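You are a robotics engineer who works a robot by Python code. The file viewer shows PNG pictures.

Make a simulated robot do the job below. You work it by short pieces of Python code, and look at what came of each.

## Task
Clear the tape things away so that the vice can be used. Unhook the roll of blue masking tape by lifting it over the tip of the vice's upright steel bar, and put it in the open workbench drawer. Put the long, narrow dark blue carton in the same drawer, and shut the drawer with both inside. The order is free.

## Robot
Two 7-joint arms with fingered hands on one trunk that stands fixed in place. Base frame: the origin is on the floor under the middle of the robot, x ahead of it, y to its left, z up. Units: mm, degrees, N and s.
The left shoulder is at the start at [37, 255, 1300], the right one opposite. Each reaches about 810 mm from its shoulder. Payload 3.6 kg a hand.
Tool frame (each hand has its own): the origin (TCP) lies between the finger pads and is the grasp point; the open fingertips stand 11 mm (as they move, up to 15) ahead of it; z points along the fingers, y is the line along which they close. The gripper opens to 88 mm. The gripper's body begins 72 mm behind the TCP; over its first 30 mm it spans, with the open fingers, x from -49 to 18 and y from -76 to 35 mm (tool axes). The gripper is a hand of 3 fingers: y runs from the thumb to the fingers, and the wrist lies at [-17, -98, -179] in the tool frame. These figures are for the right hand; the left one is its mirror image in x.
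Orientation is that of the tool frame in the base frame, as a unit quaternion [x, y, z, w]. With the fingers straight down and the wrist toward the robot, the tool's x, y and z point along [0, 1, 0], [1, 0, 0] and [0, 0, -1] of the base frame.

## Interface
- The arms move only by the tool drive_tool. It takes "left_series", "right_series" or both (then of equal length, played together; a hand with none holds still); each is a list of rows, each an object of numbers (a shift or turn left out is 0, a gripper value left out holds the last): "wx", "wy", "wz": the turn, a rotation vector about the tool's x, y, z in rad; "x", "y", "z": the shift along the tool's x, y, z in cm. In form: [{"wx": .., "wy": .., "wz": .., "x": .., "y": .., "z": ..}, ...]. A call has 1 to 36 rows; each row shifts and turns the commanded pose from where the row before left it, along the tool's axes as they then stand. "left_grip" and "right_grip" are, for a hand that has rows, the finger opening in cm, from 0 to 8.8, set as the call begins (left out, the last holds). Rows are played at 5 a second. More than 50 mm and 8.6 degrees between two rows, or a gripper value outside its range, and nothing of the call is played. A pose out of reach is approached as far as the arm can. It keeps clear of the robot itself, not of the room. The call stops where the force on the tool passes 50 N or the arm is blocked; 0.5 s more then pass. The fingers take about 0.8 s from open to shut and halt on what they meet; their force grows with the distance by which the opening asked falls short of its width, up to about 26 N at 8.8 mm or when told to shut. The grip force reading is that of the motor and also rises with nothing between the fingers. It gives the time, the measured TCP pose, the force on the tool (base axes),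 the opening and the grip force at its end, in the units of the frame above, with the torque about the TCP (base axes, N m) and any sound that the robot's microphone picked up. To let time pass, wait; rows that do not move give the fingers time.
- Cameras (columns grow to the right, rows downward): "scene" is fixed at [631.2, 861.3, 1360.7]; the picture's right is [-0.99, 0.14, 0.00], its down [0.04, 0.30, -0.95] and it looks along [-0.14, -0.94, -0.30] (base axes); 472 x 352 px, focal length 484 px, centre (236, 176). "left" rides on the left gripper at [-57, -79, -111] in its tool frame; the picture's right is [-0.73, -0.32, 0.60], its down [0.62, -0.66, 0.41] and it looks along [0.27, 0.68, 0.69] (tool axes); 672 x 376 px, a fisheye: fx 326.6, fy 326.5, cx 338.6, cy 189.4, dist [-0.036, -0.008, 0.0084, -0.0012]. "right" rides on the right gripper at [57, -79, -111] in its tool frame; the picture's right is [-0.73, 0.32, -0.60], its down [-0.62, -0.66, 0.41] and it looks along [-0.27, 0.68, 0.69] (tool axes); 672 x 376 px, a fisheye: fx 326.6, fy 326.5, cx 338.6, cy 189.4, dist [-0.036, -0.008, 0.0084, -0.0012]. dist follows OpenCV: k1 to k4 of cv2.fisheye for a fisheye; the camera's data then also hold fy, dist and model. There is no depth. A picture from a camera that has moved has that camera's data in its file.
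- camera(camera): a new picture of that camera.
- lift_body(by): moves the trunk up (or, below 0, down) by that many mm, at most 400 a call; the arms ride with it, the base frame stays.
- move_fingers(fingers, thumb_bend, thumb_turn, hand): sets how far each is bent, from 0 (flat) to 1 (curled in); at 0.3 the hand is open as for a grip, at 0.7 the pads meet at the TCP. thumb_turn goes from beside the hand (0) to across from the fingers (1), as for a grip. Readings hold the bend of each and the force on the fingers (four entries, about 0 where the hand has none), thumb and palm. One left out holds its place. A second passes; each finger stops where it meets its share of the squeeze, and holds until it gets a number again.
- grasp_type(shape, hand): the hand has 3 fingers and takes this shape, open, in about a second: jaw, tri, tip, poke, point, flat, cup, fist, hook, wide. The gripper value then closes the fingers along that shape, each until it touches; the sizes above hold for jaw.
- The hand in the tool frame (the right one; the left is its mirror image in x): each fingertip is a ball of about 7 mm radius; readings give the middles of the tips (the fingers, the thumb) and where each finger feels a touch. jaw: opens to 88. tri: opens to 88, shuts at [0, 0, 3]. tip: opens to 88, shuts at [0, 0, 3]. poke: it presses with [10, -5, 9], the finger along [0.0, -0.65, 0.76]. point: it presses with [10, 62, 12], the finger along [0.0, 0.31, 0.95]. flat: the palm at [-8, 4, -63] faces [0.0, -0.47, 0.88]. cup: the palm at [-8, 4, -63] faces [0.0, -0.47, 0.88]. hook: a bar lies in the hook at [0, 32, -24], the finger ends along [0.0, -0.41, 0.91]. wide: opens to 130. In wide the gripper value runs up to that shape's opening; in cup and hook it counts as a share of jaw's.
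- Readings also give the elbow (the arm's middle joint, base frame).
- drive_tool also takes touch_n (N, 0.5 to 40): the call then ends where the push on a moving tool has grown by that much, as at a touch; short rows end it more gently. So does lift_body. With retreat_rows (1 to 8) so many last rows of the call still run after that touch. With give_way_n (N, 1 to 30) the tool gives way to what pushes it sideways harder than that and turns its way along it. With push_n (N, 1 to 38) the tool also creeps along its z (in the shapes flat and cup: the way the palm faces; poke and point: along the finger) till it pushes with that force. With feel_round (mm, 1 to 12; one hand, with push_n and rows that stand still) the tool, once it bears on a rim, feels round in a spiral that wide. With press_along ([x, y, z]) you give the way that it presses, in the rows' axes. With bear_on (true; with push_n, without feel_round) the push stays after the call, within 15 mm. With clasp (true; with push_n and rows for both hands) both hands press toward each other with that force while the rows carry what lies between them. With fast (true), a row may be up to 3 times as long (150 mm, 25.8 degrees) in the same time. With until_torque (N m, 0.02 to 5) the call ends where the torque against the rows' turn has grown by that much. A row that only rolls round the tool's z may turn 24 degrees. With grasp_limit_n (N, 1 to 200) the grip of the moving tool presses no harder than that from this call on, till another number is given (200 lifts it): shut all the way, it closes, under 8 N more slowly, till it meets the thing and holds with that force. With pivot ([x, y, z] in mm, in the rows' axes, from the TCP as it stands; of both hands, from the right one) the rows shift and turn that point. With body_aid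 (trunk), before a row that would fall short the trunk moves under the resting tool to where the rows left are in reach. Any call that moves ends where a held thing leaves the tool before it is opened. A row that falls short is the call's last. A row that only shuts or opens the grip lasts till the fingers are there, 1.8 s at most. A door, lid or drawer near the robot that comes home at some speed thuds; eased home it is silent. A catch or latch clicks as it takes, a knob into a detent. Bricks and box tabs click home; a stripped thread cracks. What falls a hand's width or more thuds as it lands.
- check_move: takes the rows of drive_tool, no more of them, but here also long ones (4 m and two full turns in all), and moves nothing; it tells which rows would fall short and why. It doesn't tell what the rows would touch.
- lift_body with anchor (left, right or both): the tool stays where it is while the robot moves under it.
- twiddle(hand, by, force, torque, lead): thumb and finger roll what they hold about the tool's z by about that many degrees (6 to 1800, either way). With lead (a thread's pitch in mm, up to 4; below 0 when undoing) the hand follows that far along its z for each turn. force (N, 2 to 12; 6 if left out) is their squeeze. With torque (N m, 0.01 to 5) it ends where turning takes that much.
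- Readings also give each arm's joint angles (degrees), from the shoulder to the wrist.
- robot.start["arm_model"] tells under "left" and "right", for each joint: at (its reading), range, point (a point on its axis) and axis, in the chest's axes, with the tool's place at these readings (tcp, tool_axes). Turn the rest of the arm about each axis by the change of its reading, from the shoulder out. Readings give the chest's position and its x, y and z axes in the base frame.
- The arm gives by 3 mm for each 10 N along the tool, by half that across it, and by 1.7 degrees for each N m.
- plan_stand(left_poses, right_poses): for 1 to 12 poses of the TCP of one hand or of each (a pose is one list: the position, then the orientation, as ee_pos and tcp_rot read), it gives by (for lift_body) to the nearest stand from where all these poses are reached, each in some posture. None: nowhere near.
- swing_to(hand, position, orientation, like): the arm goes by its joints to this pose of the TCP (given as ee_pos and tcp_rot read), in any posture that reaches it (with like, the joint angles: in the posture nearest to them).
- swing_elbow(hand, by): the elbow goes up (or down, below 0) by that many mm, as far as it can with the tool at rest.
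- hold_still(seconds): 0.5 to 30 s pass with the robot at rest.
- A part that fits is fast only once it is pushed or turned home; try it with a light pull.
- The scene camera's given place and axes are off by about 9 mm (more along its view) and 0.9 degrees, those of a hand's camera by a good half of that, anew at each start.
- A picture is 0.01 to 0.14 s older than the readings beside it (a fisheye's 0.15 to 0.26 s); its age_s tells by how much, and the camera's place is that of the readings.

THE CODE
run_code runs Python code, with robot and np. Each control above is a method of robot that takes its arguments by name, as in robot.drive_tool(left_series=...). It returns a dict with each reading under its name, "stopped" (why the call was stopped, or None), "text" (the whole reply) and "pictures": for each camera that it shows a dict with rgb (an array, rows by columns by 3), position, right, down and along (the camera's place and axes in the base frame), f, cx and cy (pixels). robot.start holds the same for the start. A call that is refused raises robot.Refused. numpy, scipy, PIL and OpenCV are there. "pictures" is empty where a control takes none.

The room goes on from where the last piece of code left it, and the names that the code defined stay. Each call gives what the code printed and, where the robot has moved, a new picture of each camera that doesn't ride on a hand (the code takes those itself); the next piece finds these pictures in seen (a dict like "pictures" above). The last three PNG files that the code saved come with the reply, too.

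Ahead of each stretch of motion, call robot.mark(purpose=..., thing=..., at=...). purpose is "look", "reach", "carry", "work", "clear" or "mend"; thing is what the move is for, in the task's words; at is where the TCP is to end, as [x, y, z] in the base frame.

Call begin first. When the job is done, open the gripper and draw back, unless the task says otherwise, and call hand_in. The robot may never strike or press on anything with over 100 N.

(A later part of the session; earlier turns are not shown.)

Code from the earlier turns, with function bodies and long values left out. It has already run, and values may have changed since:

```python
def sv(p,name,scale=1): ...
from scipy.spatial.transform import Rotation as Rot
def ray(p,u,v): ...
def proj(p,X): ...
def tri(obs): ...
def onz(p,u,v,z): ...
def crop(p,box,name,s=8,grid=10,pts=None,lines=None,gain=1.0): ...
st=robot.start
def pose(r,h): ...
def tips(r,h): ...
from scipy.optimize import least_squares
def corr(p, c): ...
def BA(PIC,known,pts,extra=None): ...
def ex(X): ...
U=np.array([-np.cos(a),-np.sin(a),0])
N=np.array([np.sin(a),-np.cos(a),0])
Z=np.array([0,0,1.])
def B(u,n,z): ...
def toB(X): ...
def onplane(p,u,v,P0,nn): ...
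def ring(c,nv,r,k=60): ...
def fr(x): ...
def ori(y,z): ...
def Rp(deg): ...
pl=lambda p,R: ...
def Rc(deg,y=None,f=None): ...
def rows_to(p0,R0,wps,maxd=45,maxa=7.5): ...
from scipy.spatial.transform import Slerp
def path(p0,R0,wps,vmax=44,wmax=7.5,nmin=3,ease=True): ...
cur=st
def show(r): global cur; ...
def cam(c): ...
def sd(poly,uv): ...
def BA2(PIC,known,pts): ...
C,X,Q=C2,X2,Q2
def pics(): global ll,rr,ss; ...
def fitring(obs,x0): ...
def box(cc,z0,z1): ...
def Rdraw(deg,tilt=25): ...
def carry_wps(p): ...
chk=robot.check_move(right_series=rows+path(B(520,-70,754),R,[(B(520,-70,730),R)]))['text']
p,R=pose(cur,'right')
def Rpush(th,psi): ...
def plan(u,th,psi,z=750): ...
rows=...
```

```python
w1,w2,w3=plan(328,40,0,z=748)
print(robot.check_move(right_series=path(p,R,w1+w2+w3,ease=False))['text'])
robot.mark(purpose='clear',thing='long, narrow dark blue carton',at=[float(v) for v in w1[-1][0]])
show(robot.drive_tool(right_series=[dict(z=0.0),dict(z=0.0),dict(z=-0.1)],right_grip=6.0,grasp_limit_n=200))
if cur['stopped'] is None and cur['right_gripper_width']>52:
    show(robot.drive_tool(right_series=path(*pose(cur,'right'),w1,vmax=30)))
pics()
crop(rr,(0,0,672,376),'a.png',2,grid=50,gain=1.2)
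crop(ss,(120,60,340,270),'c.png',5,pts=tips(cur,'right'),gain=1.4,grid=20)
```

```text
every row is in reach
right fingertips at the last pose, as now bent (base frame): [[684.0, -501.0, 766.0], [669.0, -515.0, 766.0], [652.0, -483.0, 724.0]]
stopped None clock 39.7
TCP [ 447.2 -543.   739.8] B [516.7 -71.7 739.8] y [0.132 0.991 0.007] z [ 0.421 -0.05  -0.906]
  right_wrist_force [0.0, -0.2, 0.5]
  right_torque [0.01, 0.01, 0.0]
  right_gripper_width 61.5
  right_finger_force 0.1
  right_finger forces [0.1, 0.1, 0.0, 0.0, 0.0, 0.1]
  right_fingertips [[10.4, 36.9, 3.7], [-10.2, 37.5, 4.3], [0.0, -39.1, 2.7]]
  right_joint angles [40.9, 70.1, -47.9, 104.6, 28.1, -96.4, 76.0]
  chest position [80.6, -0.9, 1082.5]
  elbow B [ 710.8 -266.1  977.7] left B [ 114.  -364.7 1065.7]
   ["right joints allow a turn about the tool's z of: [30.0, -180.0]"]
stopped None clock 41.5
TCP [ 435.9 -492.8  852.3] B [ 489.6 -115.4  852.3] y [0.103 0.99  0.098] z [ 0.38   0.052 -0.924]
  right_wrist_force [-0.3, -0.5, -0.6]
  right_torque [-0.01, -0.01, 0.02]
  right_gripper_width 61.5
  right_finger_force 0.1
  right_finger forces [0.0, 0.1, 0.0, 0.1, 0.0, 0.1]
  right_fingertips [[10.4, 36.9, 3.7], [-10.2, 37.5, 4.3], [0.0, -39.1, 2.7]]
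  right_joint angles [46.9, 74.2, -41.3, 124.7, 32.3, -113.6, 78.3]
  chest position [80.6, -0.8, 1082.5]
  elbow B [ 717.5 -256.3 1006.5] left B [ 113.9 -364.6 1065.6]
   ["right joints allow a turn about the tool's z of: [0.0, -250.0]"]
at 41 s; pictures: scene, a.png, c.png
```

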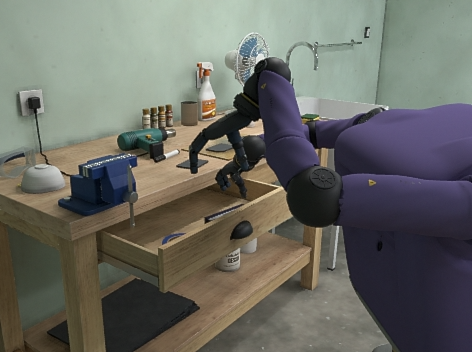

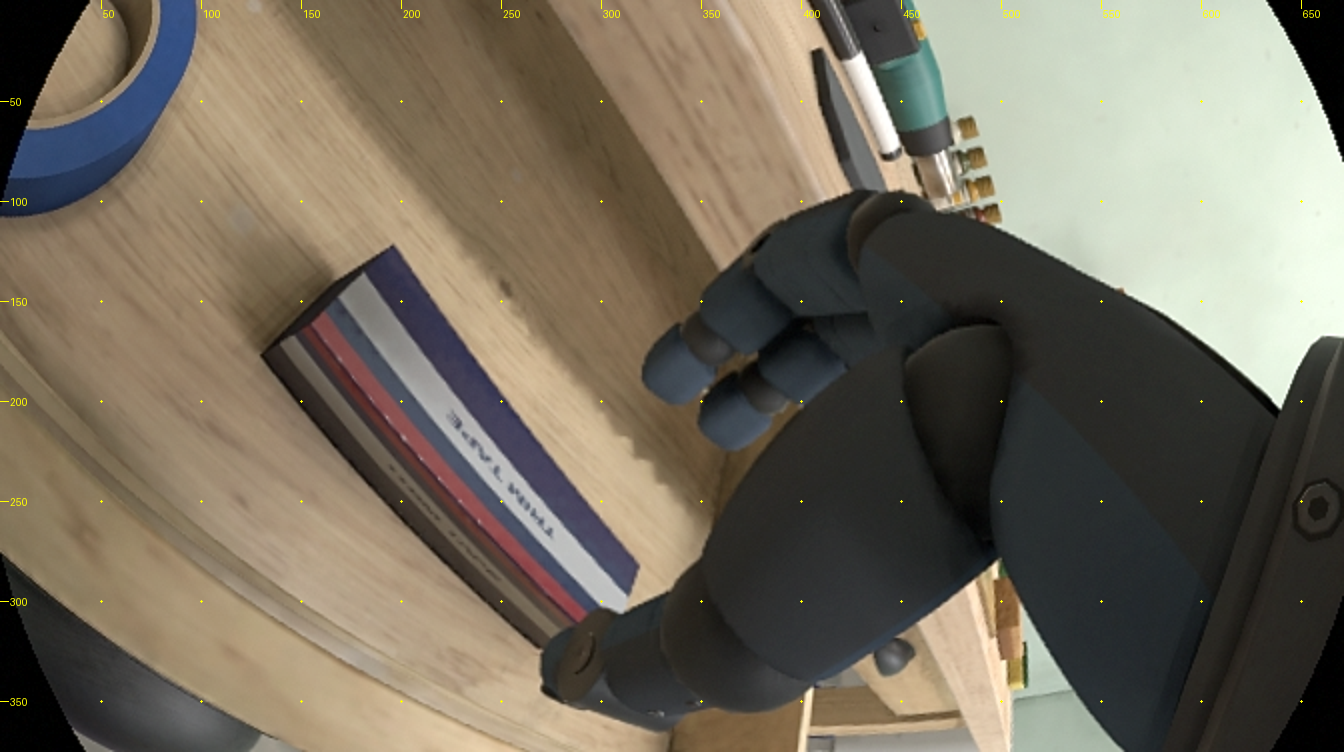

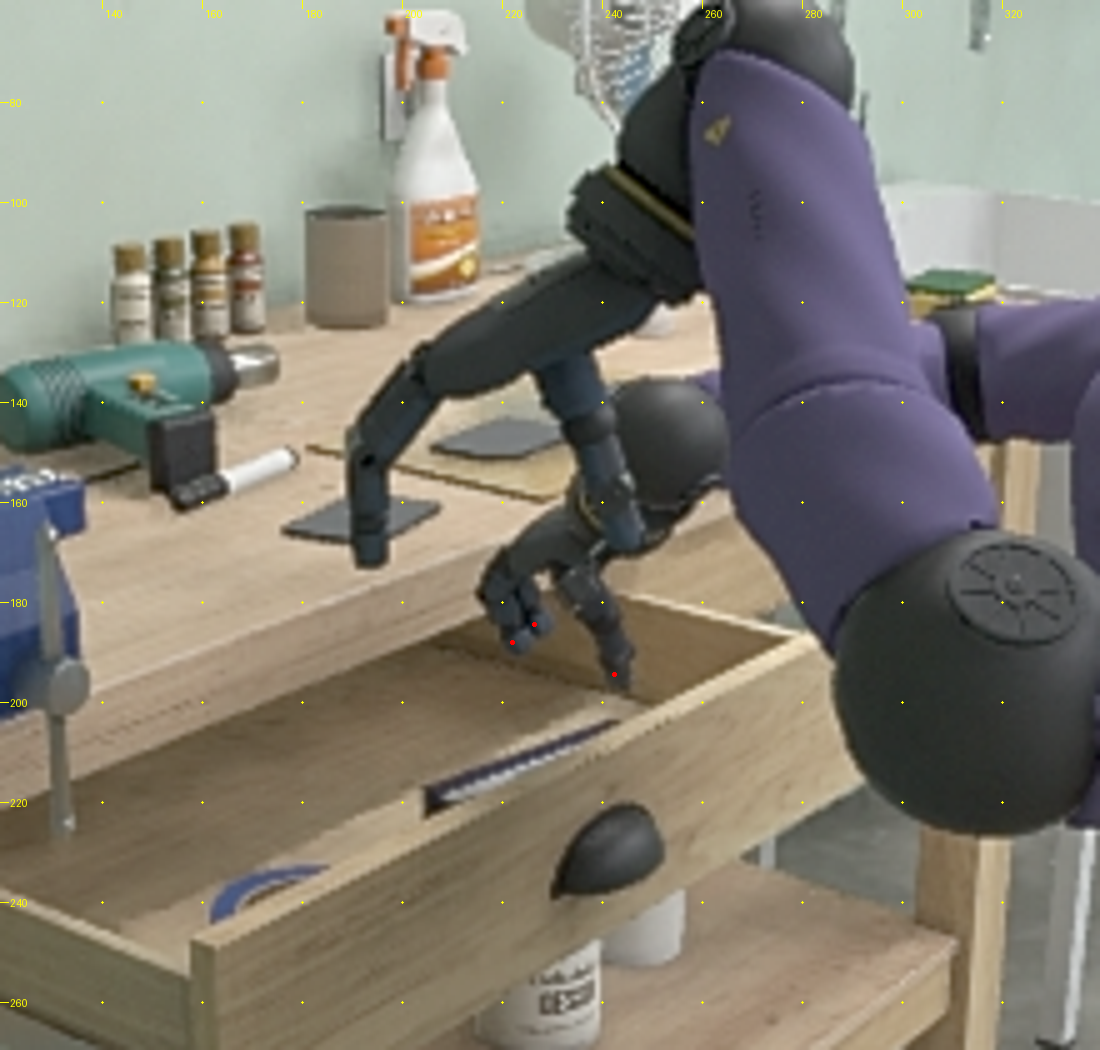

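```python
p,R=pose(cur,'right')
Rq=Rpush(40,0); sl=Slerp([0,1],Rot.concatenate([R,Rq]))
w2=[(B(455,-150,870),sl(.14)),(B(410,-195,870),sl(.3)),(B(352,-240,842),sl(.58)),(B(328,-244,785),sl(.88)),(B(328,-222,748),Rq)]
rows=path(p,R,w2,vmax=36)
def sim(p,R,rows):
    out=[]
    for r in rows:
        p=p+R.apply([10*r.get(k,0) for k in 'xyz']); R=R*Rot.from_rotvec([r.get(k,0) for k in ('wx','wy','wz')]); out.append((p,R))
    return out
def dbox(q,lo,hi): return np.linalg.norm(np.maximum(0,np.maximum(np.array(lo)-q,q-np.array(hi))))
for i,(pp,RR) in enumerate(sim(p,R,rows)):
    hp=[[10,7,3],[-10,7,3],[0,-8,3],[10,38,-28],[-10,38,-28],[0,-30,-30]]+([[0,-39,3],[10,37,4],[-10,37,4]] if i<5 else [])
    d=min(min(dbox(toB(pp+RR.apply(h)),[117,-195,710],[740,-177,827]),dbox(toB(pp+RR.apply(h)),[377,-225,755],[480,-195,795])) for h in hp)-8
    print(i,toB(pp),round(d))
chk=robot.check_move(right_series=rows+path(*w2[-1],[(B(328,45,748),Rq)]))['text']; print(len(rows),chk)
if chk.startswith('every'):
    robot.mark(purpose='reach',thing='workbench drawer',at=[float(v) for v in w2[-1][0]])
    show(robot.drive_tool(right_series=rows,right_grip=0.0))
pics()
crop(rr,(0,0,672,376),'a.png',2,grid=50,gain=1.2)
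crop(ll,(400,0,672,300),'b.png',3,grid=50,gain=1.2)
crop(ss,(120,110,380,320),'c.png',5,pts=tips(cur,'right'),gain=1.4,grid=20)
```

```text
0 [ 481.9 -123.1  858.1] 20
1 [ 465.1 -139.9  868. ] 24
2 [ 441.8 -163.3  870. ] 23
3 [ 417.7 -187.4  870. ] 30
4 [ 392.3 -211.   866.6] 30
5 [ 364.7 -232.2  853. ] 30
6 [ 347.4 -242.1  835.4] 32
7 [ 335.1 -245.9  809. ] 31
8 [ 327.1 -242.6  780.1] 32
9 [ 326.8 -230.1  758.4] 20
10 [ 328. -222.  748.] 12
11 right hand would fall short: row 8, 9, 10, 11 (row 8: joint 3, 6 at its end (1 is at the shoulder); short by 18.0 mm and 5.0 degrees; another posture of the arm reaches the last pose; with body_aid the robot looks for a place from which the rows are in reach)
right fingertips at the last pose, as now bent (base frame): [[688.0, -506.0, 775.0], [674.0, -520.0, 775.0], [646.0, -477.0, 717.0]]
at 41 s; pictures: scene, a.png, b.png, c.png
```

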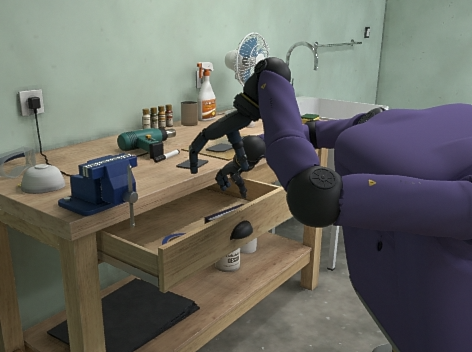

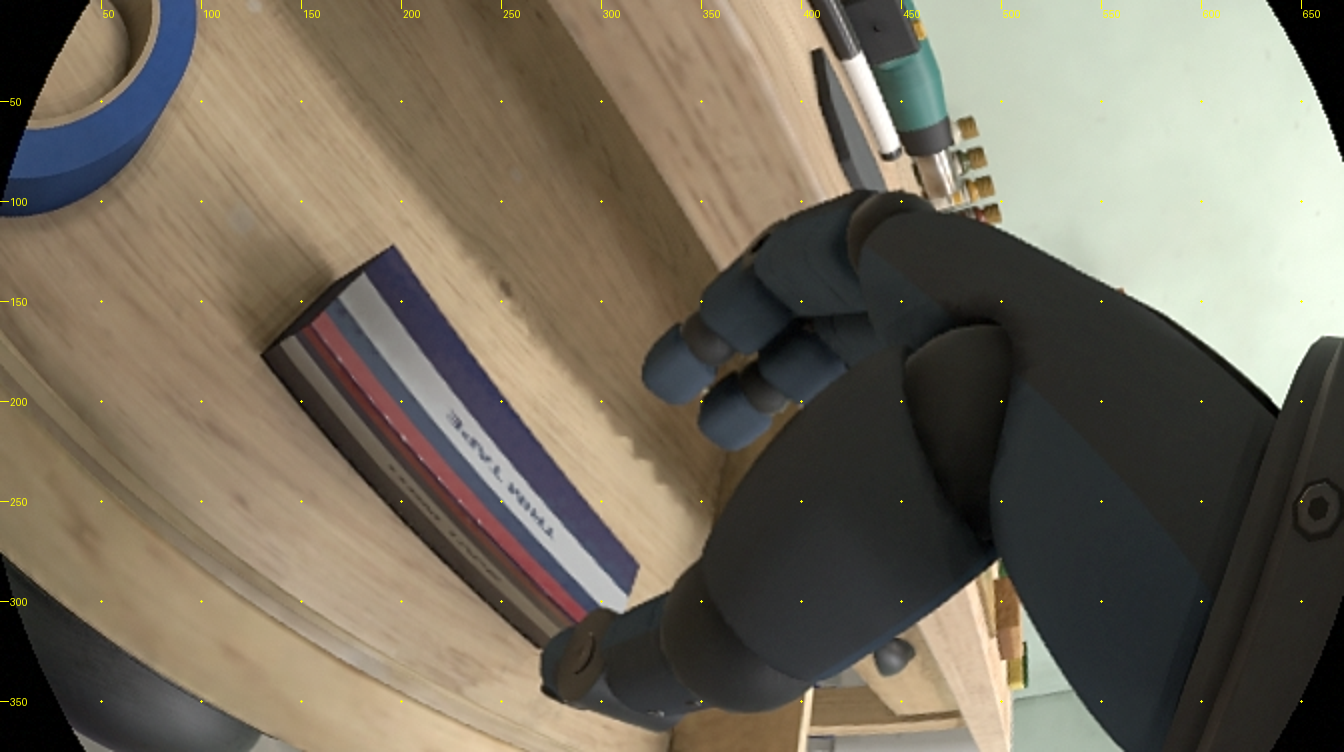

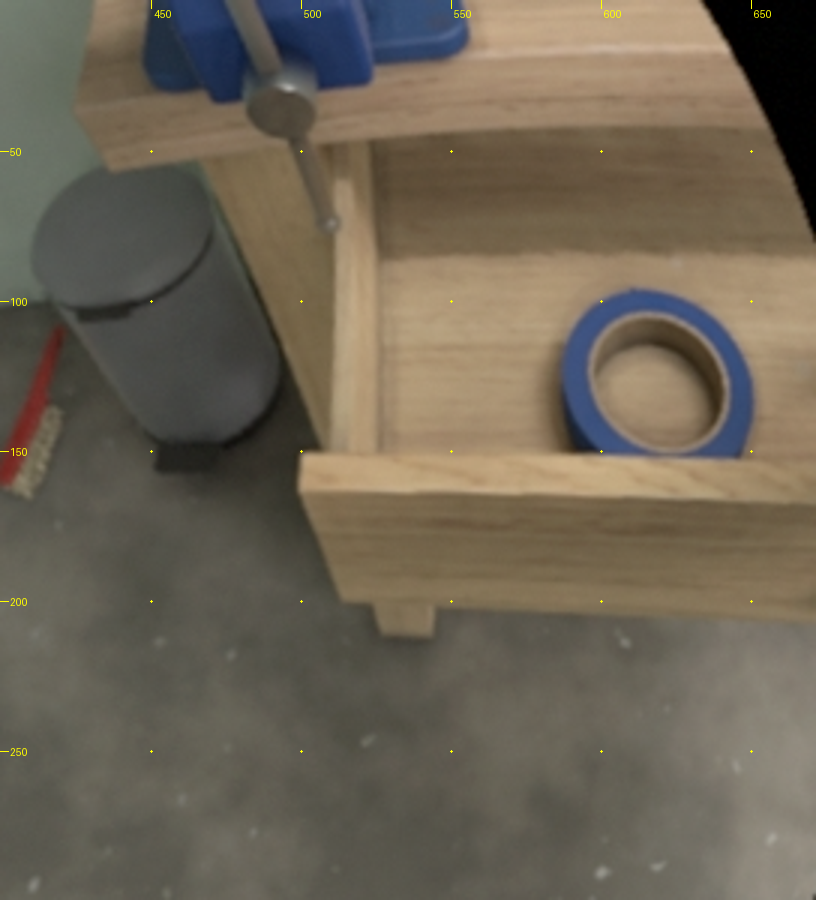

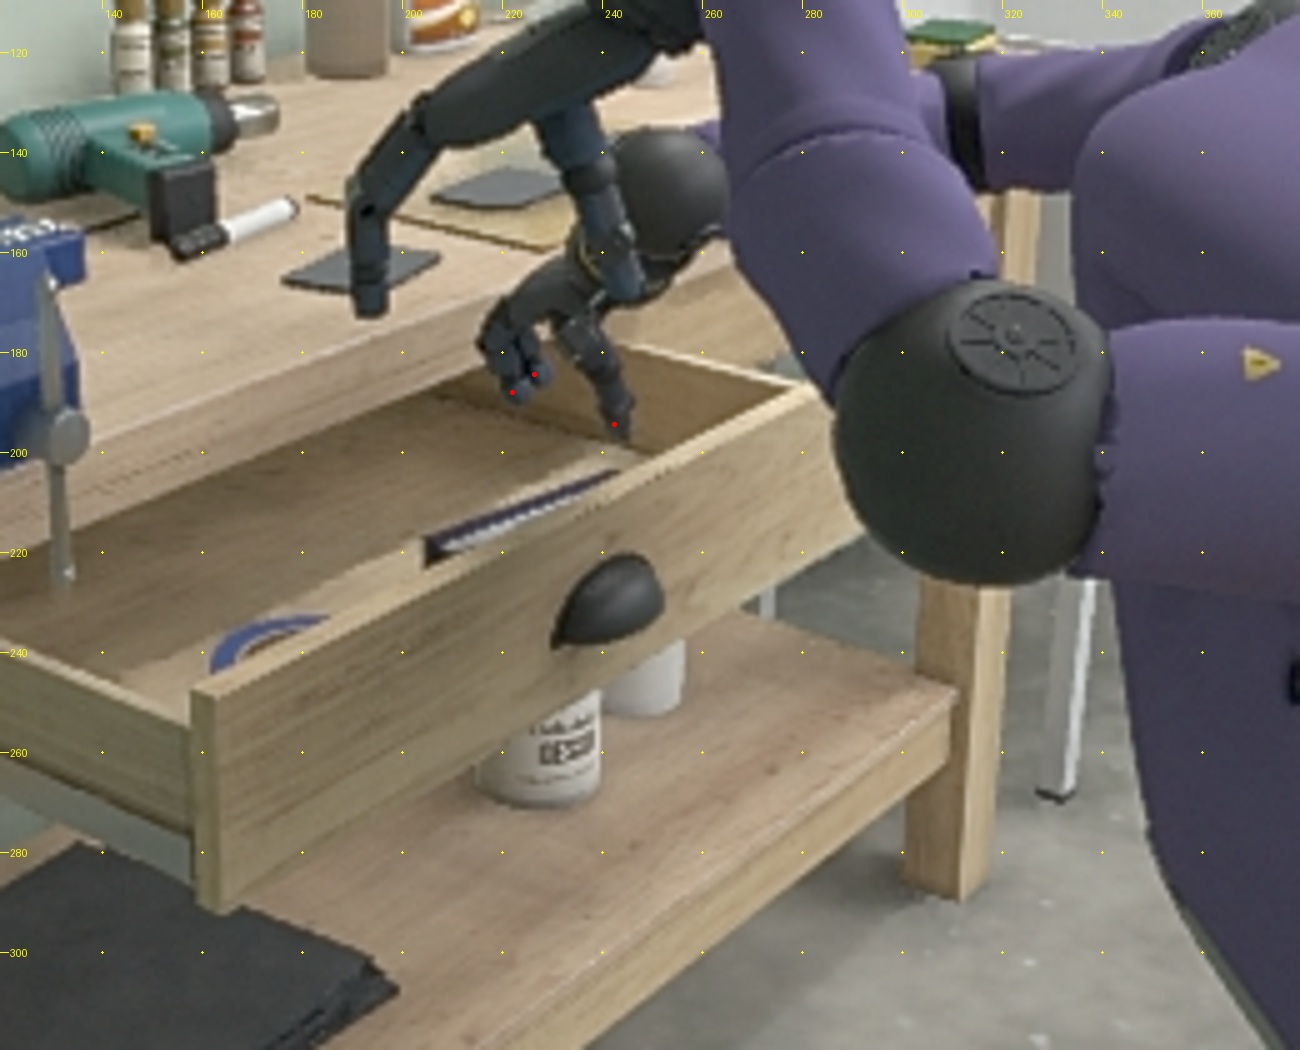

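```python
AM=st['arm_model']['right']
def fk(q,r=None):
    r=r or cur
    cp=np.array(r['chest position']); cA=np.array(r['chest axes']).T
    Rt=np.eye(3); t=np.zeros(3); ptsj=[]
    for i in range(7):
        a=np.array(AM['axis'][i]); a=a/np.linalg.norm(a); pt=np.array(AM['point'][i])
        ptsj.append(cp+cA@(Rt@pt+t))
        Ri=Rot.from_rotvec(a*np.radians(q[i]-AM['at'][i])).as_matrix()
        t=Rt@(pt-Ri@pt)+t; Rt=Rt@Ri
    return cp+cA@(Rt@np.array(AM['tcp'])+t),Rot.from_matrix(cA@Rt@np.array(AM['tool_axes']).T),np.array(ptsj)
q0=np.array(cur['right_joint angles'])
pf,Rf,J=fk(q0); print(pf-p,np.degrees((Rf.inv()*R).magnitude()),J[3]-cur['right_elbow'],J[1],toB(J[1]))
lo,hi=np.array(AM['range']).T
def ik(pt,Rt,q,wreg=0.02,qref=None,ez=None):
    qref=q if qref is None else qref
    def f(x):
        a,b,J=fk(x); r=np.r_[a-pt,np.degrees((b.inv()*Rt).as_rotvec())*3,wreg*(x-qref)]
        if ez is not None: r=np.r_[r,0.3*(J[3][2]-ez)]
        return r
    s=least_squares(f,np.clip(q,lo+.1,hi-.1),bounds=(lo,hi)); return s.x,np.linalg.norm(s.fun[:6])
for u in (328,540,600):
 for th,psi in ((40,0),(40,25),(40,45),(55,25)):
    Rq=Rpush(th,psi)
    for nm,pt in (('start',B(u,-225,750)),('end',B(u,40,750))):
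        q,e=ik(pt,Rq,q0); print(u,th,psi,nm,q.round(),round(e,1),'elbow',toB(fk(q)[2][3]).round())
```

```text
[-2.85199868  3.12528655  4.08931012] 0.1852104041322961 [0.64702081 3.64230749 1.49699398] [  97.46982098 -253.49813949 1079.78749345] [ 563.2 -523.3 1079.8]
328 40 0 start [  36.   40.  -73.  114.  -49. -115.   99.] 0.0 elbow [ 607. -317.  848.]
328 40 0 end [ 53.  46. -68.  74. -32. -73. 112.] 0.0 elbow [ 588. -261.  910.]
328 40 25 start [ 33.  56. -77. 122. -53. -90. 107.] 0.0 elbow [ 676. -296.  896.]
328 40 25 end [ 47.  56. -64.  78. -48. -45. 125.] 0.0 elbow [ 648. -262.  928.]
328 40 45 start [ 30.  67. -74. 121. -62. -66. 118.] 0.0 elbow [ 719. -289.  942.]
328 40 45 end [ 62.  61. -88.  69. -80. -36. 167.] 0.1 elbow [ 649. -243.  969.]
328 55 25 start [ 32.  58. -67. 129. -33. -85.  98.] 0.0 elbow [ 686. -291.  909.]
328 55 25 end [ 42.  56. -47.  82. -17. -37.  89.] 0.0 elbow [ 654. -268.  923.]
540 40 0 start [  12.   73.  -75.  130.  -52. -115.  126.] 0.0 elbow [ 760. -310.  961.]
540 40 0 end [ 29.  75. -60.  90. -35. -68. 132.] 0.0 elbow [ 736. -281.  982.]
540 40 25 start [  9.  85. -81. 126. -69. -96. 139.] 0.0 elbow [ 778. -302. 1025.]
540 40 25 end [ 30.  81. -68.  82. -66. -50. 162.] 0.1 elbow [ 752. -283. 1012.]
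540 40 45 start [  6.  92. -80. 118. -86. -83. 154.] 0.0 elbow [ 780. -298. 1060.]
540 40 45 end [  4.  79. -36.  79. -90. -40. 172.] 32.1 elbow [ 766. -297. 1003.]
540 55 25 start [ 11.  94. -78. 135. -55. -82. 139.] 0.0 elbow [ 779. -296. 1074.]
540 55 25 end [-10.  57.  14.  87.   1. -12.  60.] 0.0 elbow [ 774. -360.  915.]
600 40 0 start [   5.   81.  -77.  129.  -52. -115.  139.] 0.0 elbow [ 777. -308. 1001.]
600 40 0 end [ 24.  81. -62.  89. -37. -66. 143.] 0.0 elbow [ 756. -286. 1011.]
600 40 25 start [   4.   90.  -84.  122.  -72. -100.  151.] 0.0 elbow [ 783. -302. 1050.]
600 40 25 end [-14.  79. -22.  78. -79. -46. 172.] 0.5 elbow [ 780. -309. 1006.]
600 40 45 start [  1.  94. -83. 112. -89. -91. 162.] 0.0 elbow [ 781. -298. 1073.]
600 40 45 end [-8. 64. -1. 57. 24. 42. 45.] 0.0 elbow [ 773. -335.  942.]
600 55 25 start [  6. 100. -83. 130. -62. -85. 151.] 0.0 elbow [ 778. -296. 1103.]
600 55 25 end [ 24.  91. -64.  83. -66. -34. 170.] 0.1 elbow [ 770. -289. 1062.]
at 41 s; pictures: none, as the robot has not moved
```

```python
def track(rows,q=q0):
    out=[]
    for pp,RR in sim(p,R,rows):
        q,e=ik(pp,RR,q); out.append(np.r_[q,e,toB(fk(q)[2][3])])
    return np.array(out)
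cands={}
for u,th,psi in ((320,42,20),(320,42,28),(300,42,22),(320,46,22)):
    Rq=Rpush(th,psi)
    w=[(B(452,-148,870),Rpush(84,4)*Rot.from_rotvec([0,0,0])),(B(400,-192,868),Rpush(78,psi*.6)),(B(u+22,-234,840),Rpush(66,psi*.9)),(B(u,-240,785),Rpush(th+8,psi)),(B(u,-222,748),Rq)]
    w[0]=(w[0][0],Slerp([0,1],Rot.concatenate([R,w[1][1]]))(.45))
    rows=path(p,R,w,vmax=36); pr=path(*w[-1],[(B(u,45,748),Rq)],ease=False)
    T=track(rows+pr); cands[(u,th,psi)]=(w,rows)
    print(u,th,psi,len(rows),robot.check_move(right_series=rows+pr)['text'].split('\n')[0][:200])
    print(' q6',T[:,5].round(),'\n q4',T[:,3].round(),'\n elbow n',T[:,9].round(),'\n elbow z',T[:,10].round(),'err',T[:,7].max().round(1))
```

```text
320 42 20 12 right hand would fall short: row 6, 7 (row 6: joint 4 at its end (1 is at the shoulder); short by 26.0 mm and 5.0 degrees; another posture of the arm reaches the last pose; with body_aid the robot loo
 q6 [-112. -109. -105. -101.  -97. -101. -105. -102.  -99.  -95.  -92.  -90.
  -85.  -80.  -74.  -68.  -61.  -55.  -48.] 
 q4 [126. 130. 135. 139. 143. 144. 144. 143. 139. 132. 125. 121. 117. 113.
 107. 101.  94.  86.  77.] 
 elbow n [-259. -261. -263. -264. -265. -264. -275. -284. -297. -308. -314. -316.
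 -305. -296. -288. -282. -276. -271. -266.] 
 elbow z [1010. 1016. 1020. 1020. 1016.  975.  925.  909.  891.  878.  873.  870.
  884.  895.  904.  910.  913.  915.  915.] err 6.4
320 42 28 13 right hand would fall short: row 6, 7, 8, 9, 10 (row 6: joint 4 at its end (1 is at the shoulder); short by 5.0 mm and 1.0 degrees; another posture of the arm reaches the last pose; with body_aid the 
 q6 [-111. -109. -104.  -99.  -93.  -88.  -93.  -95.  -91.  -86.  -81.  -78.
  -77.  -72.  -67.  -61.  -55.  -49.  -42.  -35.] 
 q4 [126. 129. 134. 138. 141. 144. 144. 144. 144. 140. 133. 126. 122. 118.
 113. 108. 101.  94.  85.  76.] 
 elbow n [-259. -261. -264. -266. -268. -269. -268. -283. -296. -310. -322. -328.
 -331. -319. -309. -301. -294. -288. -282. -276.] 
 elbow z [1010. 1017. 1024. 1029. 1032. 1031.  978.  926.  912.  895.  883.  877.
  874.  886.  896.  903.  907.  909.  908.  907.] err 10.2
300 42 22 13 right hand would fall short: row 6, 7 (row 6: joint 4 at its end (1 is at the shoulder); short by 15.0 mm and 3.0 degrees; another posture of the arm reaches the last pose; with body_aid the robot loo
 q6 [-112. -109. -105. -100.  -96.  -96. -102. -103. -101.  -98.  -94.  -91.
  -90.  -85.  -79.  -73.  -67.  -60.  -54.  -46.] 
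 q4 [126. 130. 134. 139. 142. 144. 144. 143. 141. 136. 129. 123. 119. 115.
 111. 106.  99.  92.  84.  74.] 
 elbow n [-259. -261. -263. -265. -266. -264. -265. -270. -278. -289. -299. -305.
 -307. -296. -288. -281. -275. -270. -265. -261.] 
 elbow z [1010. 1016. 1021. 1023. 1021.  998.  952.  924.  908.  892.  880.  874.
  872.  885.  896.  905.  911.  915.  917.  918.] err 3.6
320 46 22 12 right hand would fall short: row 6, 7, 8 (row 6: joint 4 at its end (1 is at the shoulder); short by 16.0 mm and 3.0 degrees; another posture of the arm reaches the last pose; with body_aid the robot 
 q6 [-112. -109. -105. -100.  -96.  -96. -102. -101.  -96.  -91.  -87.  -86.
  -81.  -75.  -69.  -63.  -56.  -49.  -42.] 
 q4 [126. 130. 134. 138. 142. 144. 144. 144. 140. 133. 127. 123. 120. 115.
 109. 103.  96.  88.  78.] 
 elbow n [-259. -261. -263. -265. -266. -265. -271. -285. -299. -311. -317. -320.
 -308. -299. -291. -285. -279. -273. -268.] 
 elbow z [1010. 1016. 1021. 1022. 1021.  998.  942.  912.  893.  880.  874.  872.
  886.  897.  905.  911.  914.  915.  915.] err 8.9
at 41 s; pictures: scene
```

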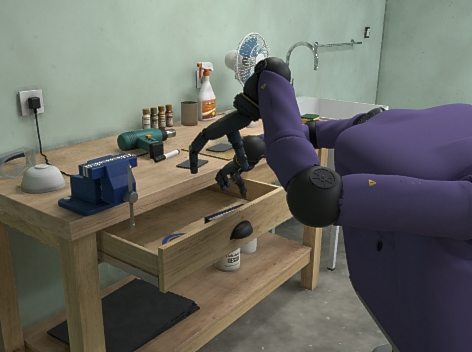

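```python
def clear(rows):
    ds=[]
    for i,(pp,RR) in enumerate(sim(p,R,rows)):
        hp=[[10,7,3],[-10,7,3],[0,-8,3],[10,38,-28],[-10,38,-28],[0,-30,-30]]+([[0,-39,3],[10,37,4],[-10,37,4]] if i<4 else [])
        ds.append(round(min(min(dbox(toB(pp+RR.apply(h)),[117,-195,710],[740,-177,827]),dbox(toB(pp+RR.apply(h)),[377,-225,755],[480,-195,795])) for h in hp)-8))
    return ds
cands={}
for uc,u,th,psi in ((300,315,42,20),(285,310,42,20),(285,300,42,15),(270,290,42,20)):
    Rq=Rpush(th,psi); sl=Slerp([0,1],Rot.concatenate([R,Rq]))
    w=[(B(430,-135,864),sl(.12)),(B(uc+50,-170,864),sl(.3)),(B(uc+10,-208,854),sl(.48)),(B(uc,-232,822),sl(.66)),(B((uc+u)/2,-234,778),sl(.88)),(B(u,-224,748),Rq)]
    rows=path(p,R,w,vmax=38); pr=path(*w[-1],[(B(u,45,748),Rq)],ease=False)
    T=track(rows+pr); cands[(uc,u,th,psi)]=(w,rows)
    print(uc,u,th,psi,len(rows),robot.check_move(right_series=rows+pr)['text'].split('\n')[0][:200])
    print(' q6',T[:,5].round(),'\n q4',T[:,3].round(),'\n clear',clear(rows),'err',T[:,7].max().round(1))
```

```text
300 315 42 20 12 right hand would fall short: row 10, 11, 12 (row 10: joint 3, 6 at its end (1 is at the shoulder); short by 20.0 mm and 6.0 degrees; another posture of the arm reaches the last pose; with body_aid the
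 q6 [-114. -115. -115. -115. -115. -115. -115. -115. -115. -115. -115. -114.
 -106.  -99.  -91.  -84.  -77.  -70.  -62.] 
 q4 [124. 125. 127. 127. 127. 129. 131. 131. 131. 128. 123. 120. 117. 112.
 107. 101.  94.  86.  76.] 
 clear [21, 21, 19, 17, 24, 20, 17, 18, 22, 20, 16, 11] err 9.5
285 310 42 20 12 right hand would fall short: row 10, 11, 12 (row 10: joint 3, 6 at its end (1 is at the shoulder); short by 13.0 mm and 4.0 degrees; another posture of the arm reaches the last pose; with body_aid the
 q6 [-114. -115. -115. -115. -115. -115. -115. -115. -115. -115. -115. -114.
 -106.  -99.  -91.  -84.  -77.  -70.  -62.] 
 q4 [124. 126. 126. 125. 125. 126. 128. 129. 129. 127. 122. 120. 116. 112.
 107. 100.  93.  85.  76.] 
 clear [21, 21, 19, 17, 25, 21, 18, 17, 22, 20, 16, 11] err 7.0
285 300 42 15 12 right hand would fall short: row 10, 11, 12 (row 10: joint 3, 6 at its end (1 is at the shoulder); short by 12.0 mm and 3.0 degrees; another posture of the arm reaches the last pose; with body_aid the
 q6 [-114. -115. -115. -115. -115. -115. -115. -115. -115. -115. -115. -115.
 -114. -107.  -99.  -92.  -84.  -77.  -69.] 
 q4 [124. 125. 126. 125. 124. 125. 126. 127. 127. 124. 121. 119. 114. 110.
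 105.  99.  92.  84.  74.] 
 clear [21, 21, 19, 17, 25, 22, 18, 18, 22, 20, 17, 12] err 16.1
270 290 42 20 13 right hand would fall short: row 11, 12, 13 (row 11: joint 3, 6 at its end (1 is at the shoulder); short by 6.0 mm and 2.0 degrees; another posture of the arm reaches the last pose; with body_aid the 
 q6 [-114. -115. -115. -115. -115. -115. -115. -115. -115. -115. -115. -115.
 -115. -108. -100.  -93.  -85.  -78.  -71.  -63.] 
 q4 [124. 126. 126. 125. 123. 122. 124. 125. 126. 126. 124. 120. 117. 114.
 110. 104.  98.  91.  83.  73.] 
 clear [21, 20, 19, 18, 28, 24, 20, 17, 19, 22, 20, 16, 11] err 7.7
at 41 s; pictures: scene
```

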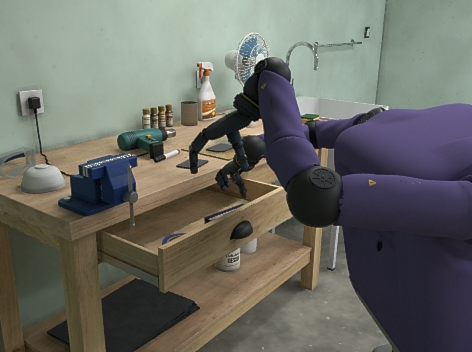

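```python
cands={}
for uc,u,th,psi in ((300,315,42,22),(285,305,42,22),(270,295,42,22),(285,310,42,28)):
    Rq=Rpush(th,psi); Rm=Rpush(80,psi*.6)
    w=[(B(430,-135,864),Slerp([0,1],Rot.concatenate([R,Rm]))(.45)),(B(uc+50,-170,864),Rm),(B(uc+10,-208,854),Rpush(74,psi*.8)),(B(uc,-232,822),Rpush(65,psi*.95)),(B((uc+u)/2,-234,778),Rpush(th+9,psi)),(B(u,-224,748),Rq)]
    rows=path(p,R,w,vmax=38); pr=path(*w[-1],[(B(u,45,748),Rq)],ease=False)
    T=track(rows+pr); cands[(uc,u,th,psi)]=(w,rows)
    print(uc,u,th,psi,len(rows),robot.check_move(right_series=rows+pr)['text'].split('\n')[0][:200])
    print(' q6',T[:,5].round(),'\n q4',T[:,3].round(),'\n clear',clear(rows),'err',T[:,7].max().round(1))
```

```text
300 315 42 22 12 every row is in reach
 q6 [-112. -109. -106. -103.  -99. -102. -103. -100.  -96.  -94.  -92.  -92.
  -86.  -80.  -74.  -68.  -61.  -55.  -47.] 
 q4 [125. 127. 129. 131. 133. 135. 137. 137. 135. 129. 124. 121. 117. 113.
 107. 101.  94.  86.  76.] 
 clear [22, 22, 21, 20, 25, 21, 15, 18, 17, 16, 15, 11] err 0.0
285 305 42 22 13 every row is in reach
 q6 [-112. -110. -107. -105. -102. -101. -104. -103. -100.  -97.  -94.  -93.
  -92.  -87.  -81.  -75.  -68.  -62.  -55.  -48.] 
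 q4 [125. 127. 129. 130. 130. 132. 133. 135. 135. 132. 127. 122. 120. 116.
 112. 106. 100.  93.  85.  75.] 
 clear [21, 22, 22, 21, 28, 24, 20, 13, 19, 17, 16, 14, 11] err 0.0
270 295 42 22 13 every row is in reach
 q6 [-112. -110. -107. -105. -103. -102. -104. -104. -101.  -98.  -95.  -93.
  -93.  -87.  -81.  -75.  -69.  -62.  -55.  -48.] 
 q4 [125. 127. 129. 129. 128. 129. 131. 132. 132. 131. 126. 121. 119. 115.
 111. 105.  99.  92.  83.  74.] 
 clear [21, 22, 22, 21, 29, 25, 20, 14, 19, 17, 16, 14, 11] err 0.0
285 310 42 28 13 every row is in reach
 q6 [-111. -109. -105. -102.  -99.  -96.  -99.  -97.  -93.  -89.  -85.  -84.
  -83.  -78.  -72.  -66.  -60.  -53.  -47.  -40.] 
 q4 [125. 127. 129. 130. 130. 132. 134. 136. 136. 134. 129. 124. 121. 117.
 113. 107. 101.  93.  85.  75.] 
 clear [21, 22, 22, 21, 28, 24, 20, 13, 18, 17, 16, 14, 10] err 0.0
at 41 s; pictures: scene
```

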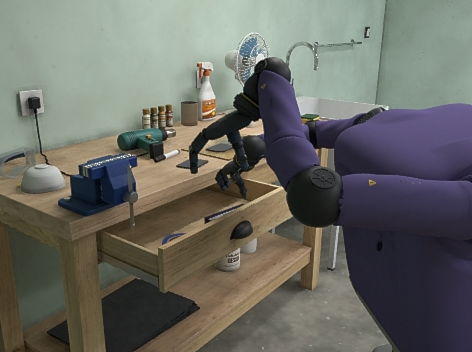

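```python
uc,u,th,psi=298,315,42,22
Rq=Rpush(th,psi); Rm=Rpush(80,psi*.6)
w=[(B(430,-135,866),Slerp([0,1],Rot.concatenate([R,Rm]))(.45)),(B(uc+50,-172,868),Rm),(B(uc+10,-211,858),Rpush(74,psi*.8)),(B(uc,-237,824),Rpush(65,psi*.95)),(B((uc+u)/2,-238,778),Rpush(th+9,psi)),(B(u,-226,748),Rq)]
rows=path(p,R,w,vmax=36); pr=path(*w[-1],[(B(u,45,748),Rq)],ease=False)
chk=robot.check_move(right_series=rows+pr)['text']; print(len(rows),chk,clear(rows))
if chk.startswith('every'):
    robot.mark(purpose='reach',thing='workbench drawer',at=[float(v) for v in w[-1][0]])
    show(robot.drive_tool(right_series=rows,right_grip=0.0))
pics()
crop(rr,(0,0,672,376),'a.png',2,grid=50,gain=1.2)
crop(ll,(400,0,672,300),'b.png',3,grid=50,gain=1.2)
crop(ss,(120,110,380,320),'c.png',5,pts=tips(cur,'right'),gain=1.4,grid=20)
```

```text
13 every row is in reach
right fingertips at the last pose, as now bent (base frame): [[701.0, -487.0, 773.0], [693.0, -505.0, 773.0], [650.0, -475.0, 717.0]] [22, 23, 24, 24, 30, 28, 25, 18, 24, 21, 20, 17, 13]
stopped None clock 45.1
TCP [ 481.9 -291.5  748.2] B [ 315.7 -226.8  748.2] y [-0.25   0.624  0.74 ] z [-0.279  0.686 -0.672]
  right_wrist_force [0.2, -0.3, 0.2]
  right_torque [-0.03, -0.03, 0.02]
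  right_gripper_width 0.1
  right_finger_force 25.7
  right_finger forces [0.0, 0.1, 0.0, 0.0, 0.0, 0.0]
  right_fingertips [[9.4, 0.7, 1.9], [-9.8, 0.5, 2.1], [0.8, -1.7, 0.7]]
  right_joint angles [33.4, 51.9, -74.9, 122.1, -49.9, -93.2, 102.5]
  chest position [80.8, -1.9, 1082.0]
  elbow B [ 662.  -299.8  881.1] left B [ 114.1 -364.6 1065.6]
   ["right joints allow a turn about the tool's z of: [130.0, -300.0]"]
at 45 s; pictures: scene, a.png, b.png, c.png
```

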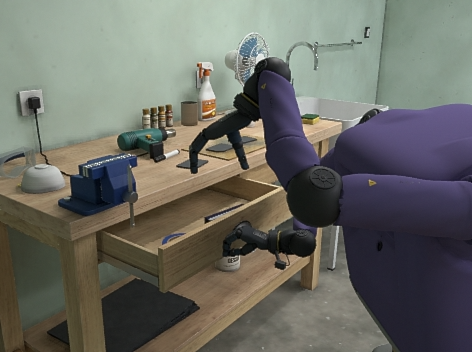

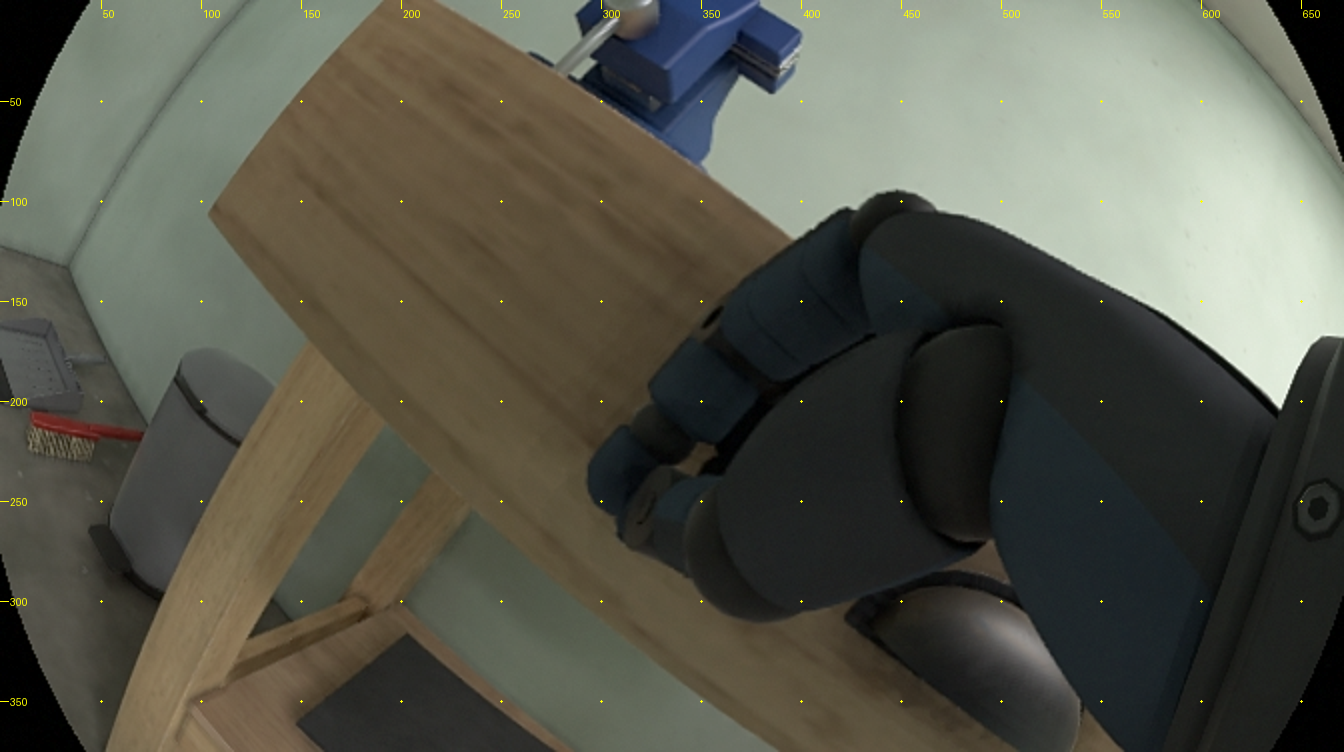

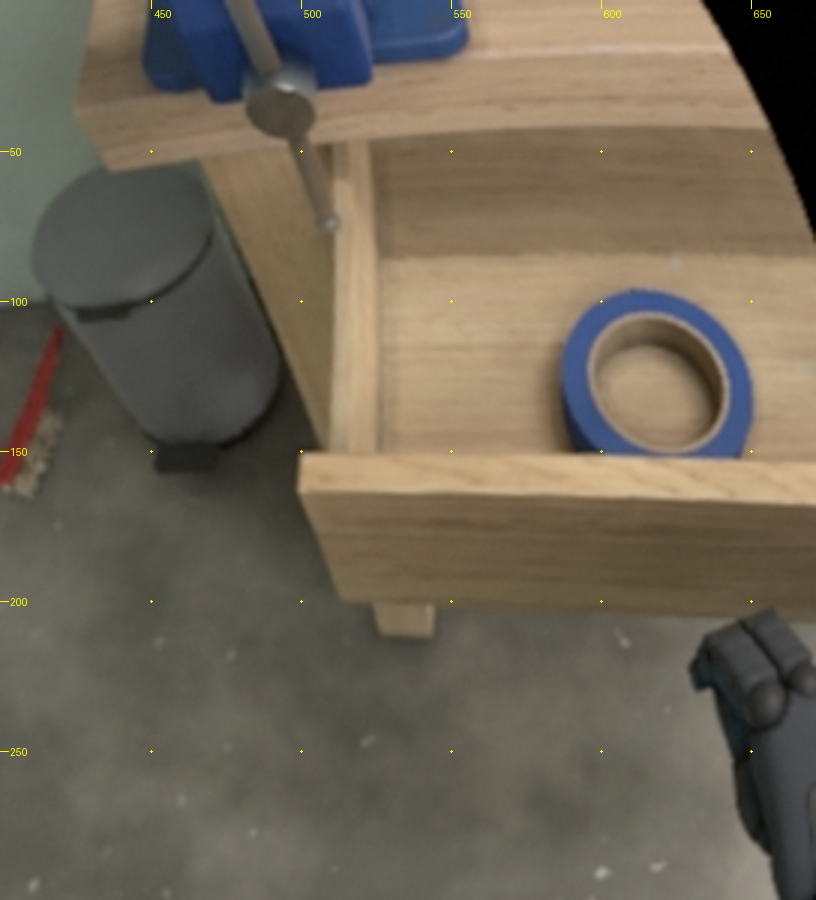

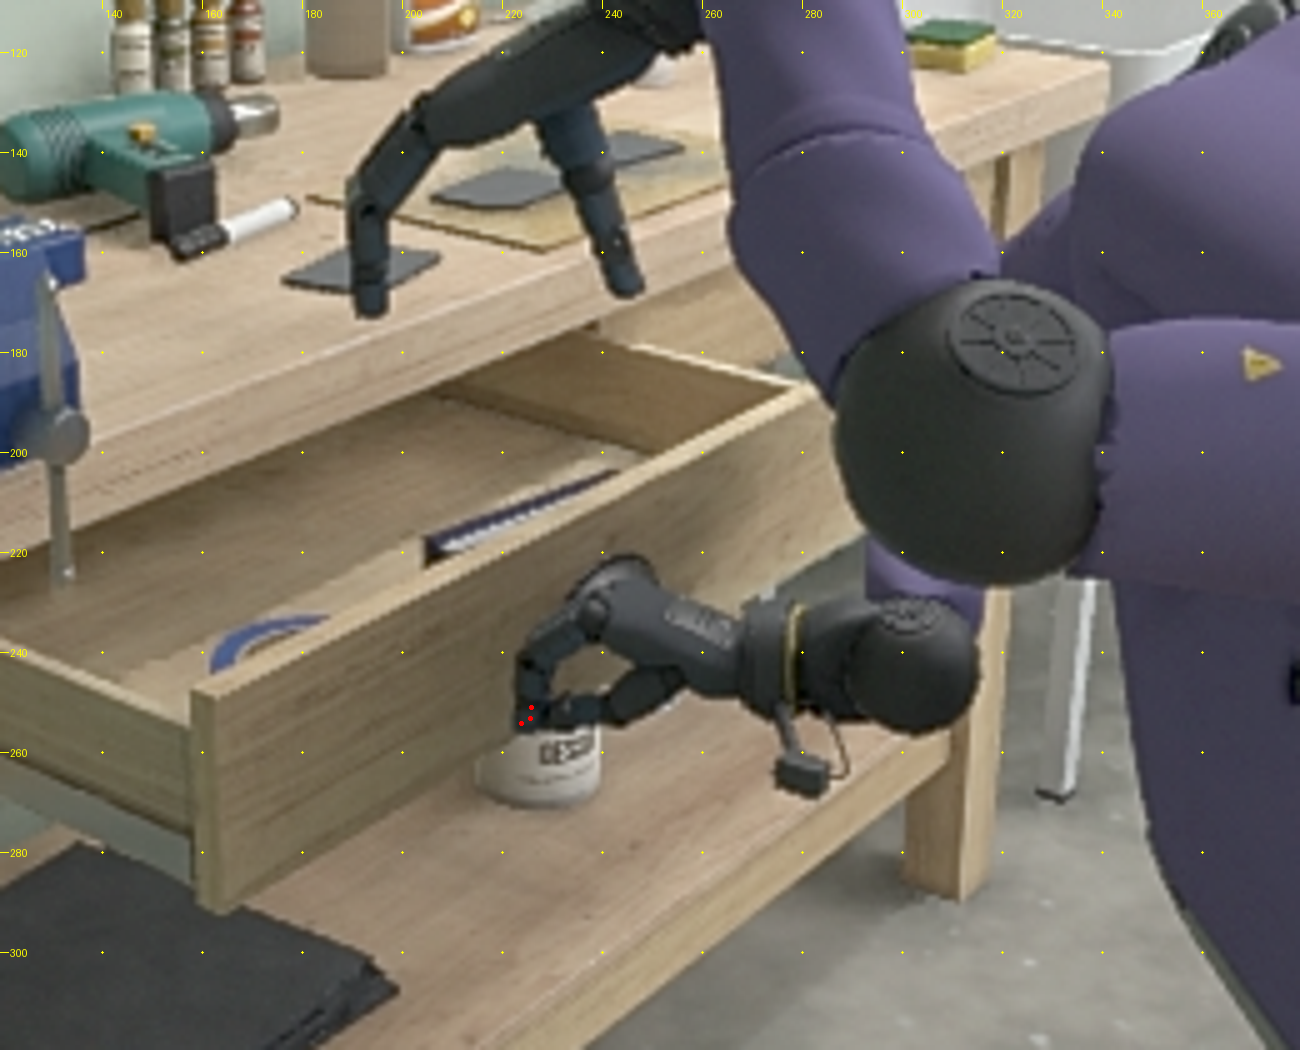

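```python
print('knuckle top',toB(onplane(ss,238,227.5,B(335,0,0),U)),'other drawer',toB(onz(Q['S'],276.5,168.8,756.3)),toB(onz(Q['S'],317.5,160,710.5)))
p,R=pose(cur,'right')
tgt=B(315,-206,744)
a_=path(p,R,[(tgt,R)],vmax=7,ease=False)
steps=[6,8,11,14]+[16]*9+[13,10,8]
b_=[]
for s_ in steps:
    d=R.inv().apply(N*s_)/10; b_.append(dict(x=float(d[0]),y=float(d[1]),z=float(d[2])))
rows=a_+b_
print(toB(sim(p,R,rows)[-1][0]),len(rows))
chk=robot.check_move(right_series=rows)['text']; print(chk)
if chk.startswith('every'):
    robot.mark(purpose='work',thing='workbench drawer',at=[float(v) for v in B(315,38,744)])
    show(robot.drive_tool(right_series=rows))
pics()
crop(rr,(0,0,672,376),'a.png',2,grid=50,gain=1.4)
crop(ll,(400,0,672,300),'b.png',3,grid=50,gain=1.2)
crop(ss,(60,110,320,320),'c.png',5,pts=tips(cur,'right'),gain=1.4,grid=20)
```

```text
knuckle top [ 335.  -252.7  822.2] other drawer [998.6  49.9 756.3] [1357.1   51.   710.5]
[315.   8. 744.] 20
every row is in reach
right fingertips at the last pose, as now bent (base frame): [[653.0, -450.0, 745.0], [645.0, -468.0, 745.0], [646.0, -458.0, 743.0]]
stopped None clock 49.5
TCP [ 645.1 -454.8  745. ] B [313.7   4.1 745. ] y [-0.253  0.624  0.739] z [-0.283  0.682 -0.674]
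  right_wrist_force [-5.5, 6.7, 1.9]
  right_torque [0.0, 0.0, -0.09]
  right_gripper_width 0.1
  right_finger_force 25.7
  right_finger forces [0.1, 0.1, 0.0, 0.0, 0.1, 0.1]
  right_fingertips [[9.9, -1.3, 0.4], [-9.9, -1.2, 1.5], [0.8, -1.7, 0.7]]
  right_joint angles [47.5, 56.4, -67.0, 86.8, -39.2, -55.2, 116.6]
  chest position [80.4, -1.5, 1082.4]
  elbow B [ 648.9 -259.4  928.1] left B [ 113.9 -365.  1065.7]
   ["right joints allow a turn about the tool's z of: [290.0, -310.0]"]
at 50 s; pictures: scene, a.png, b.png, c.png
```

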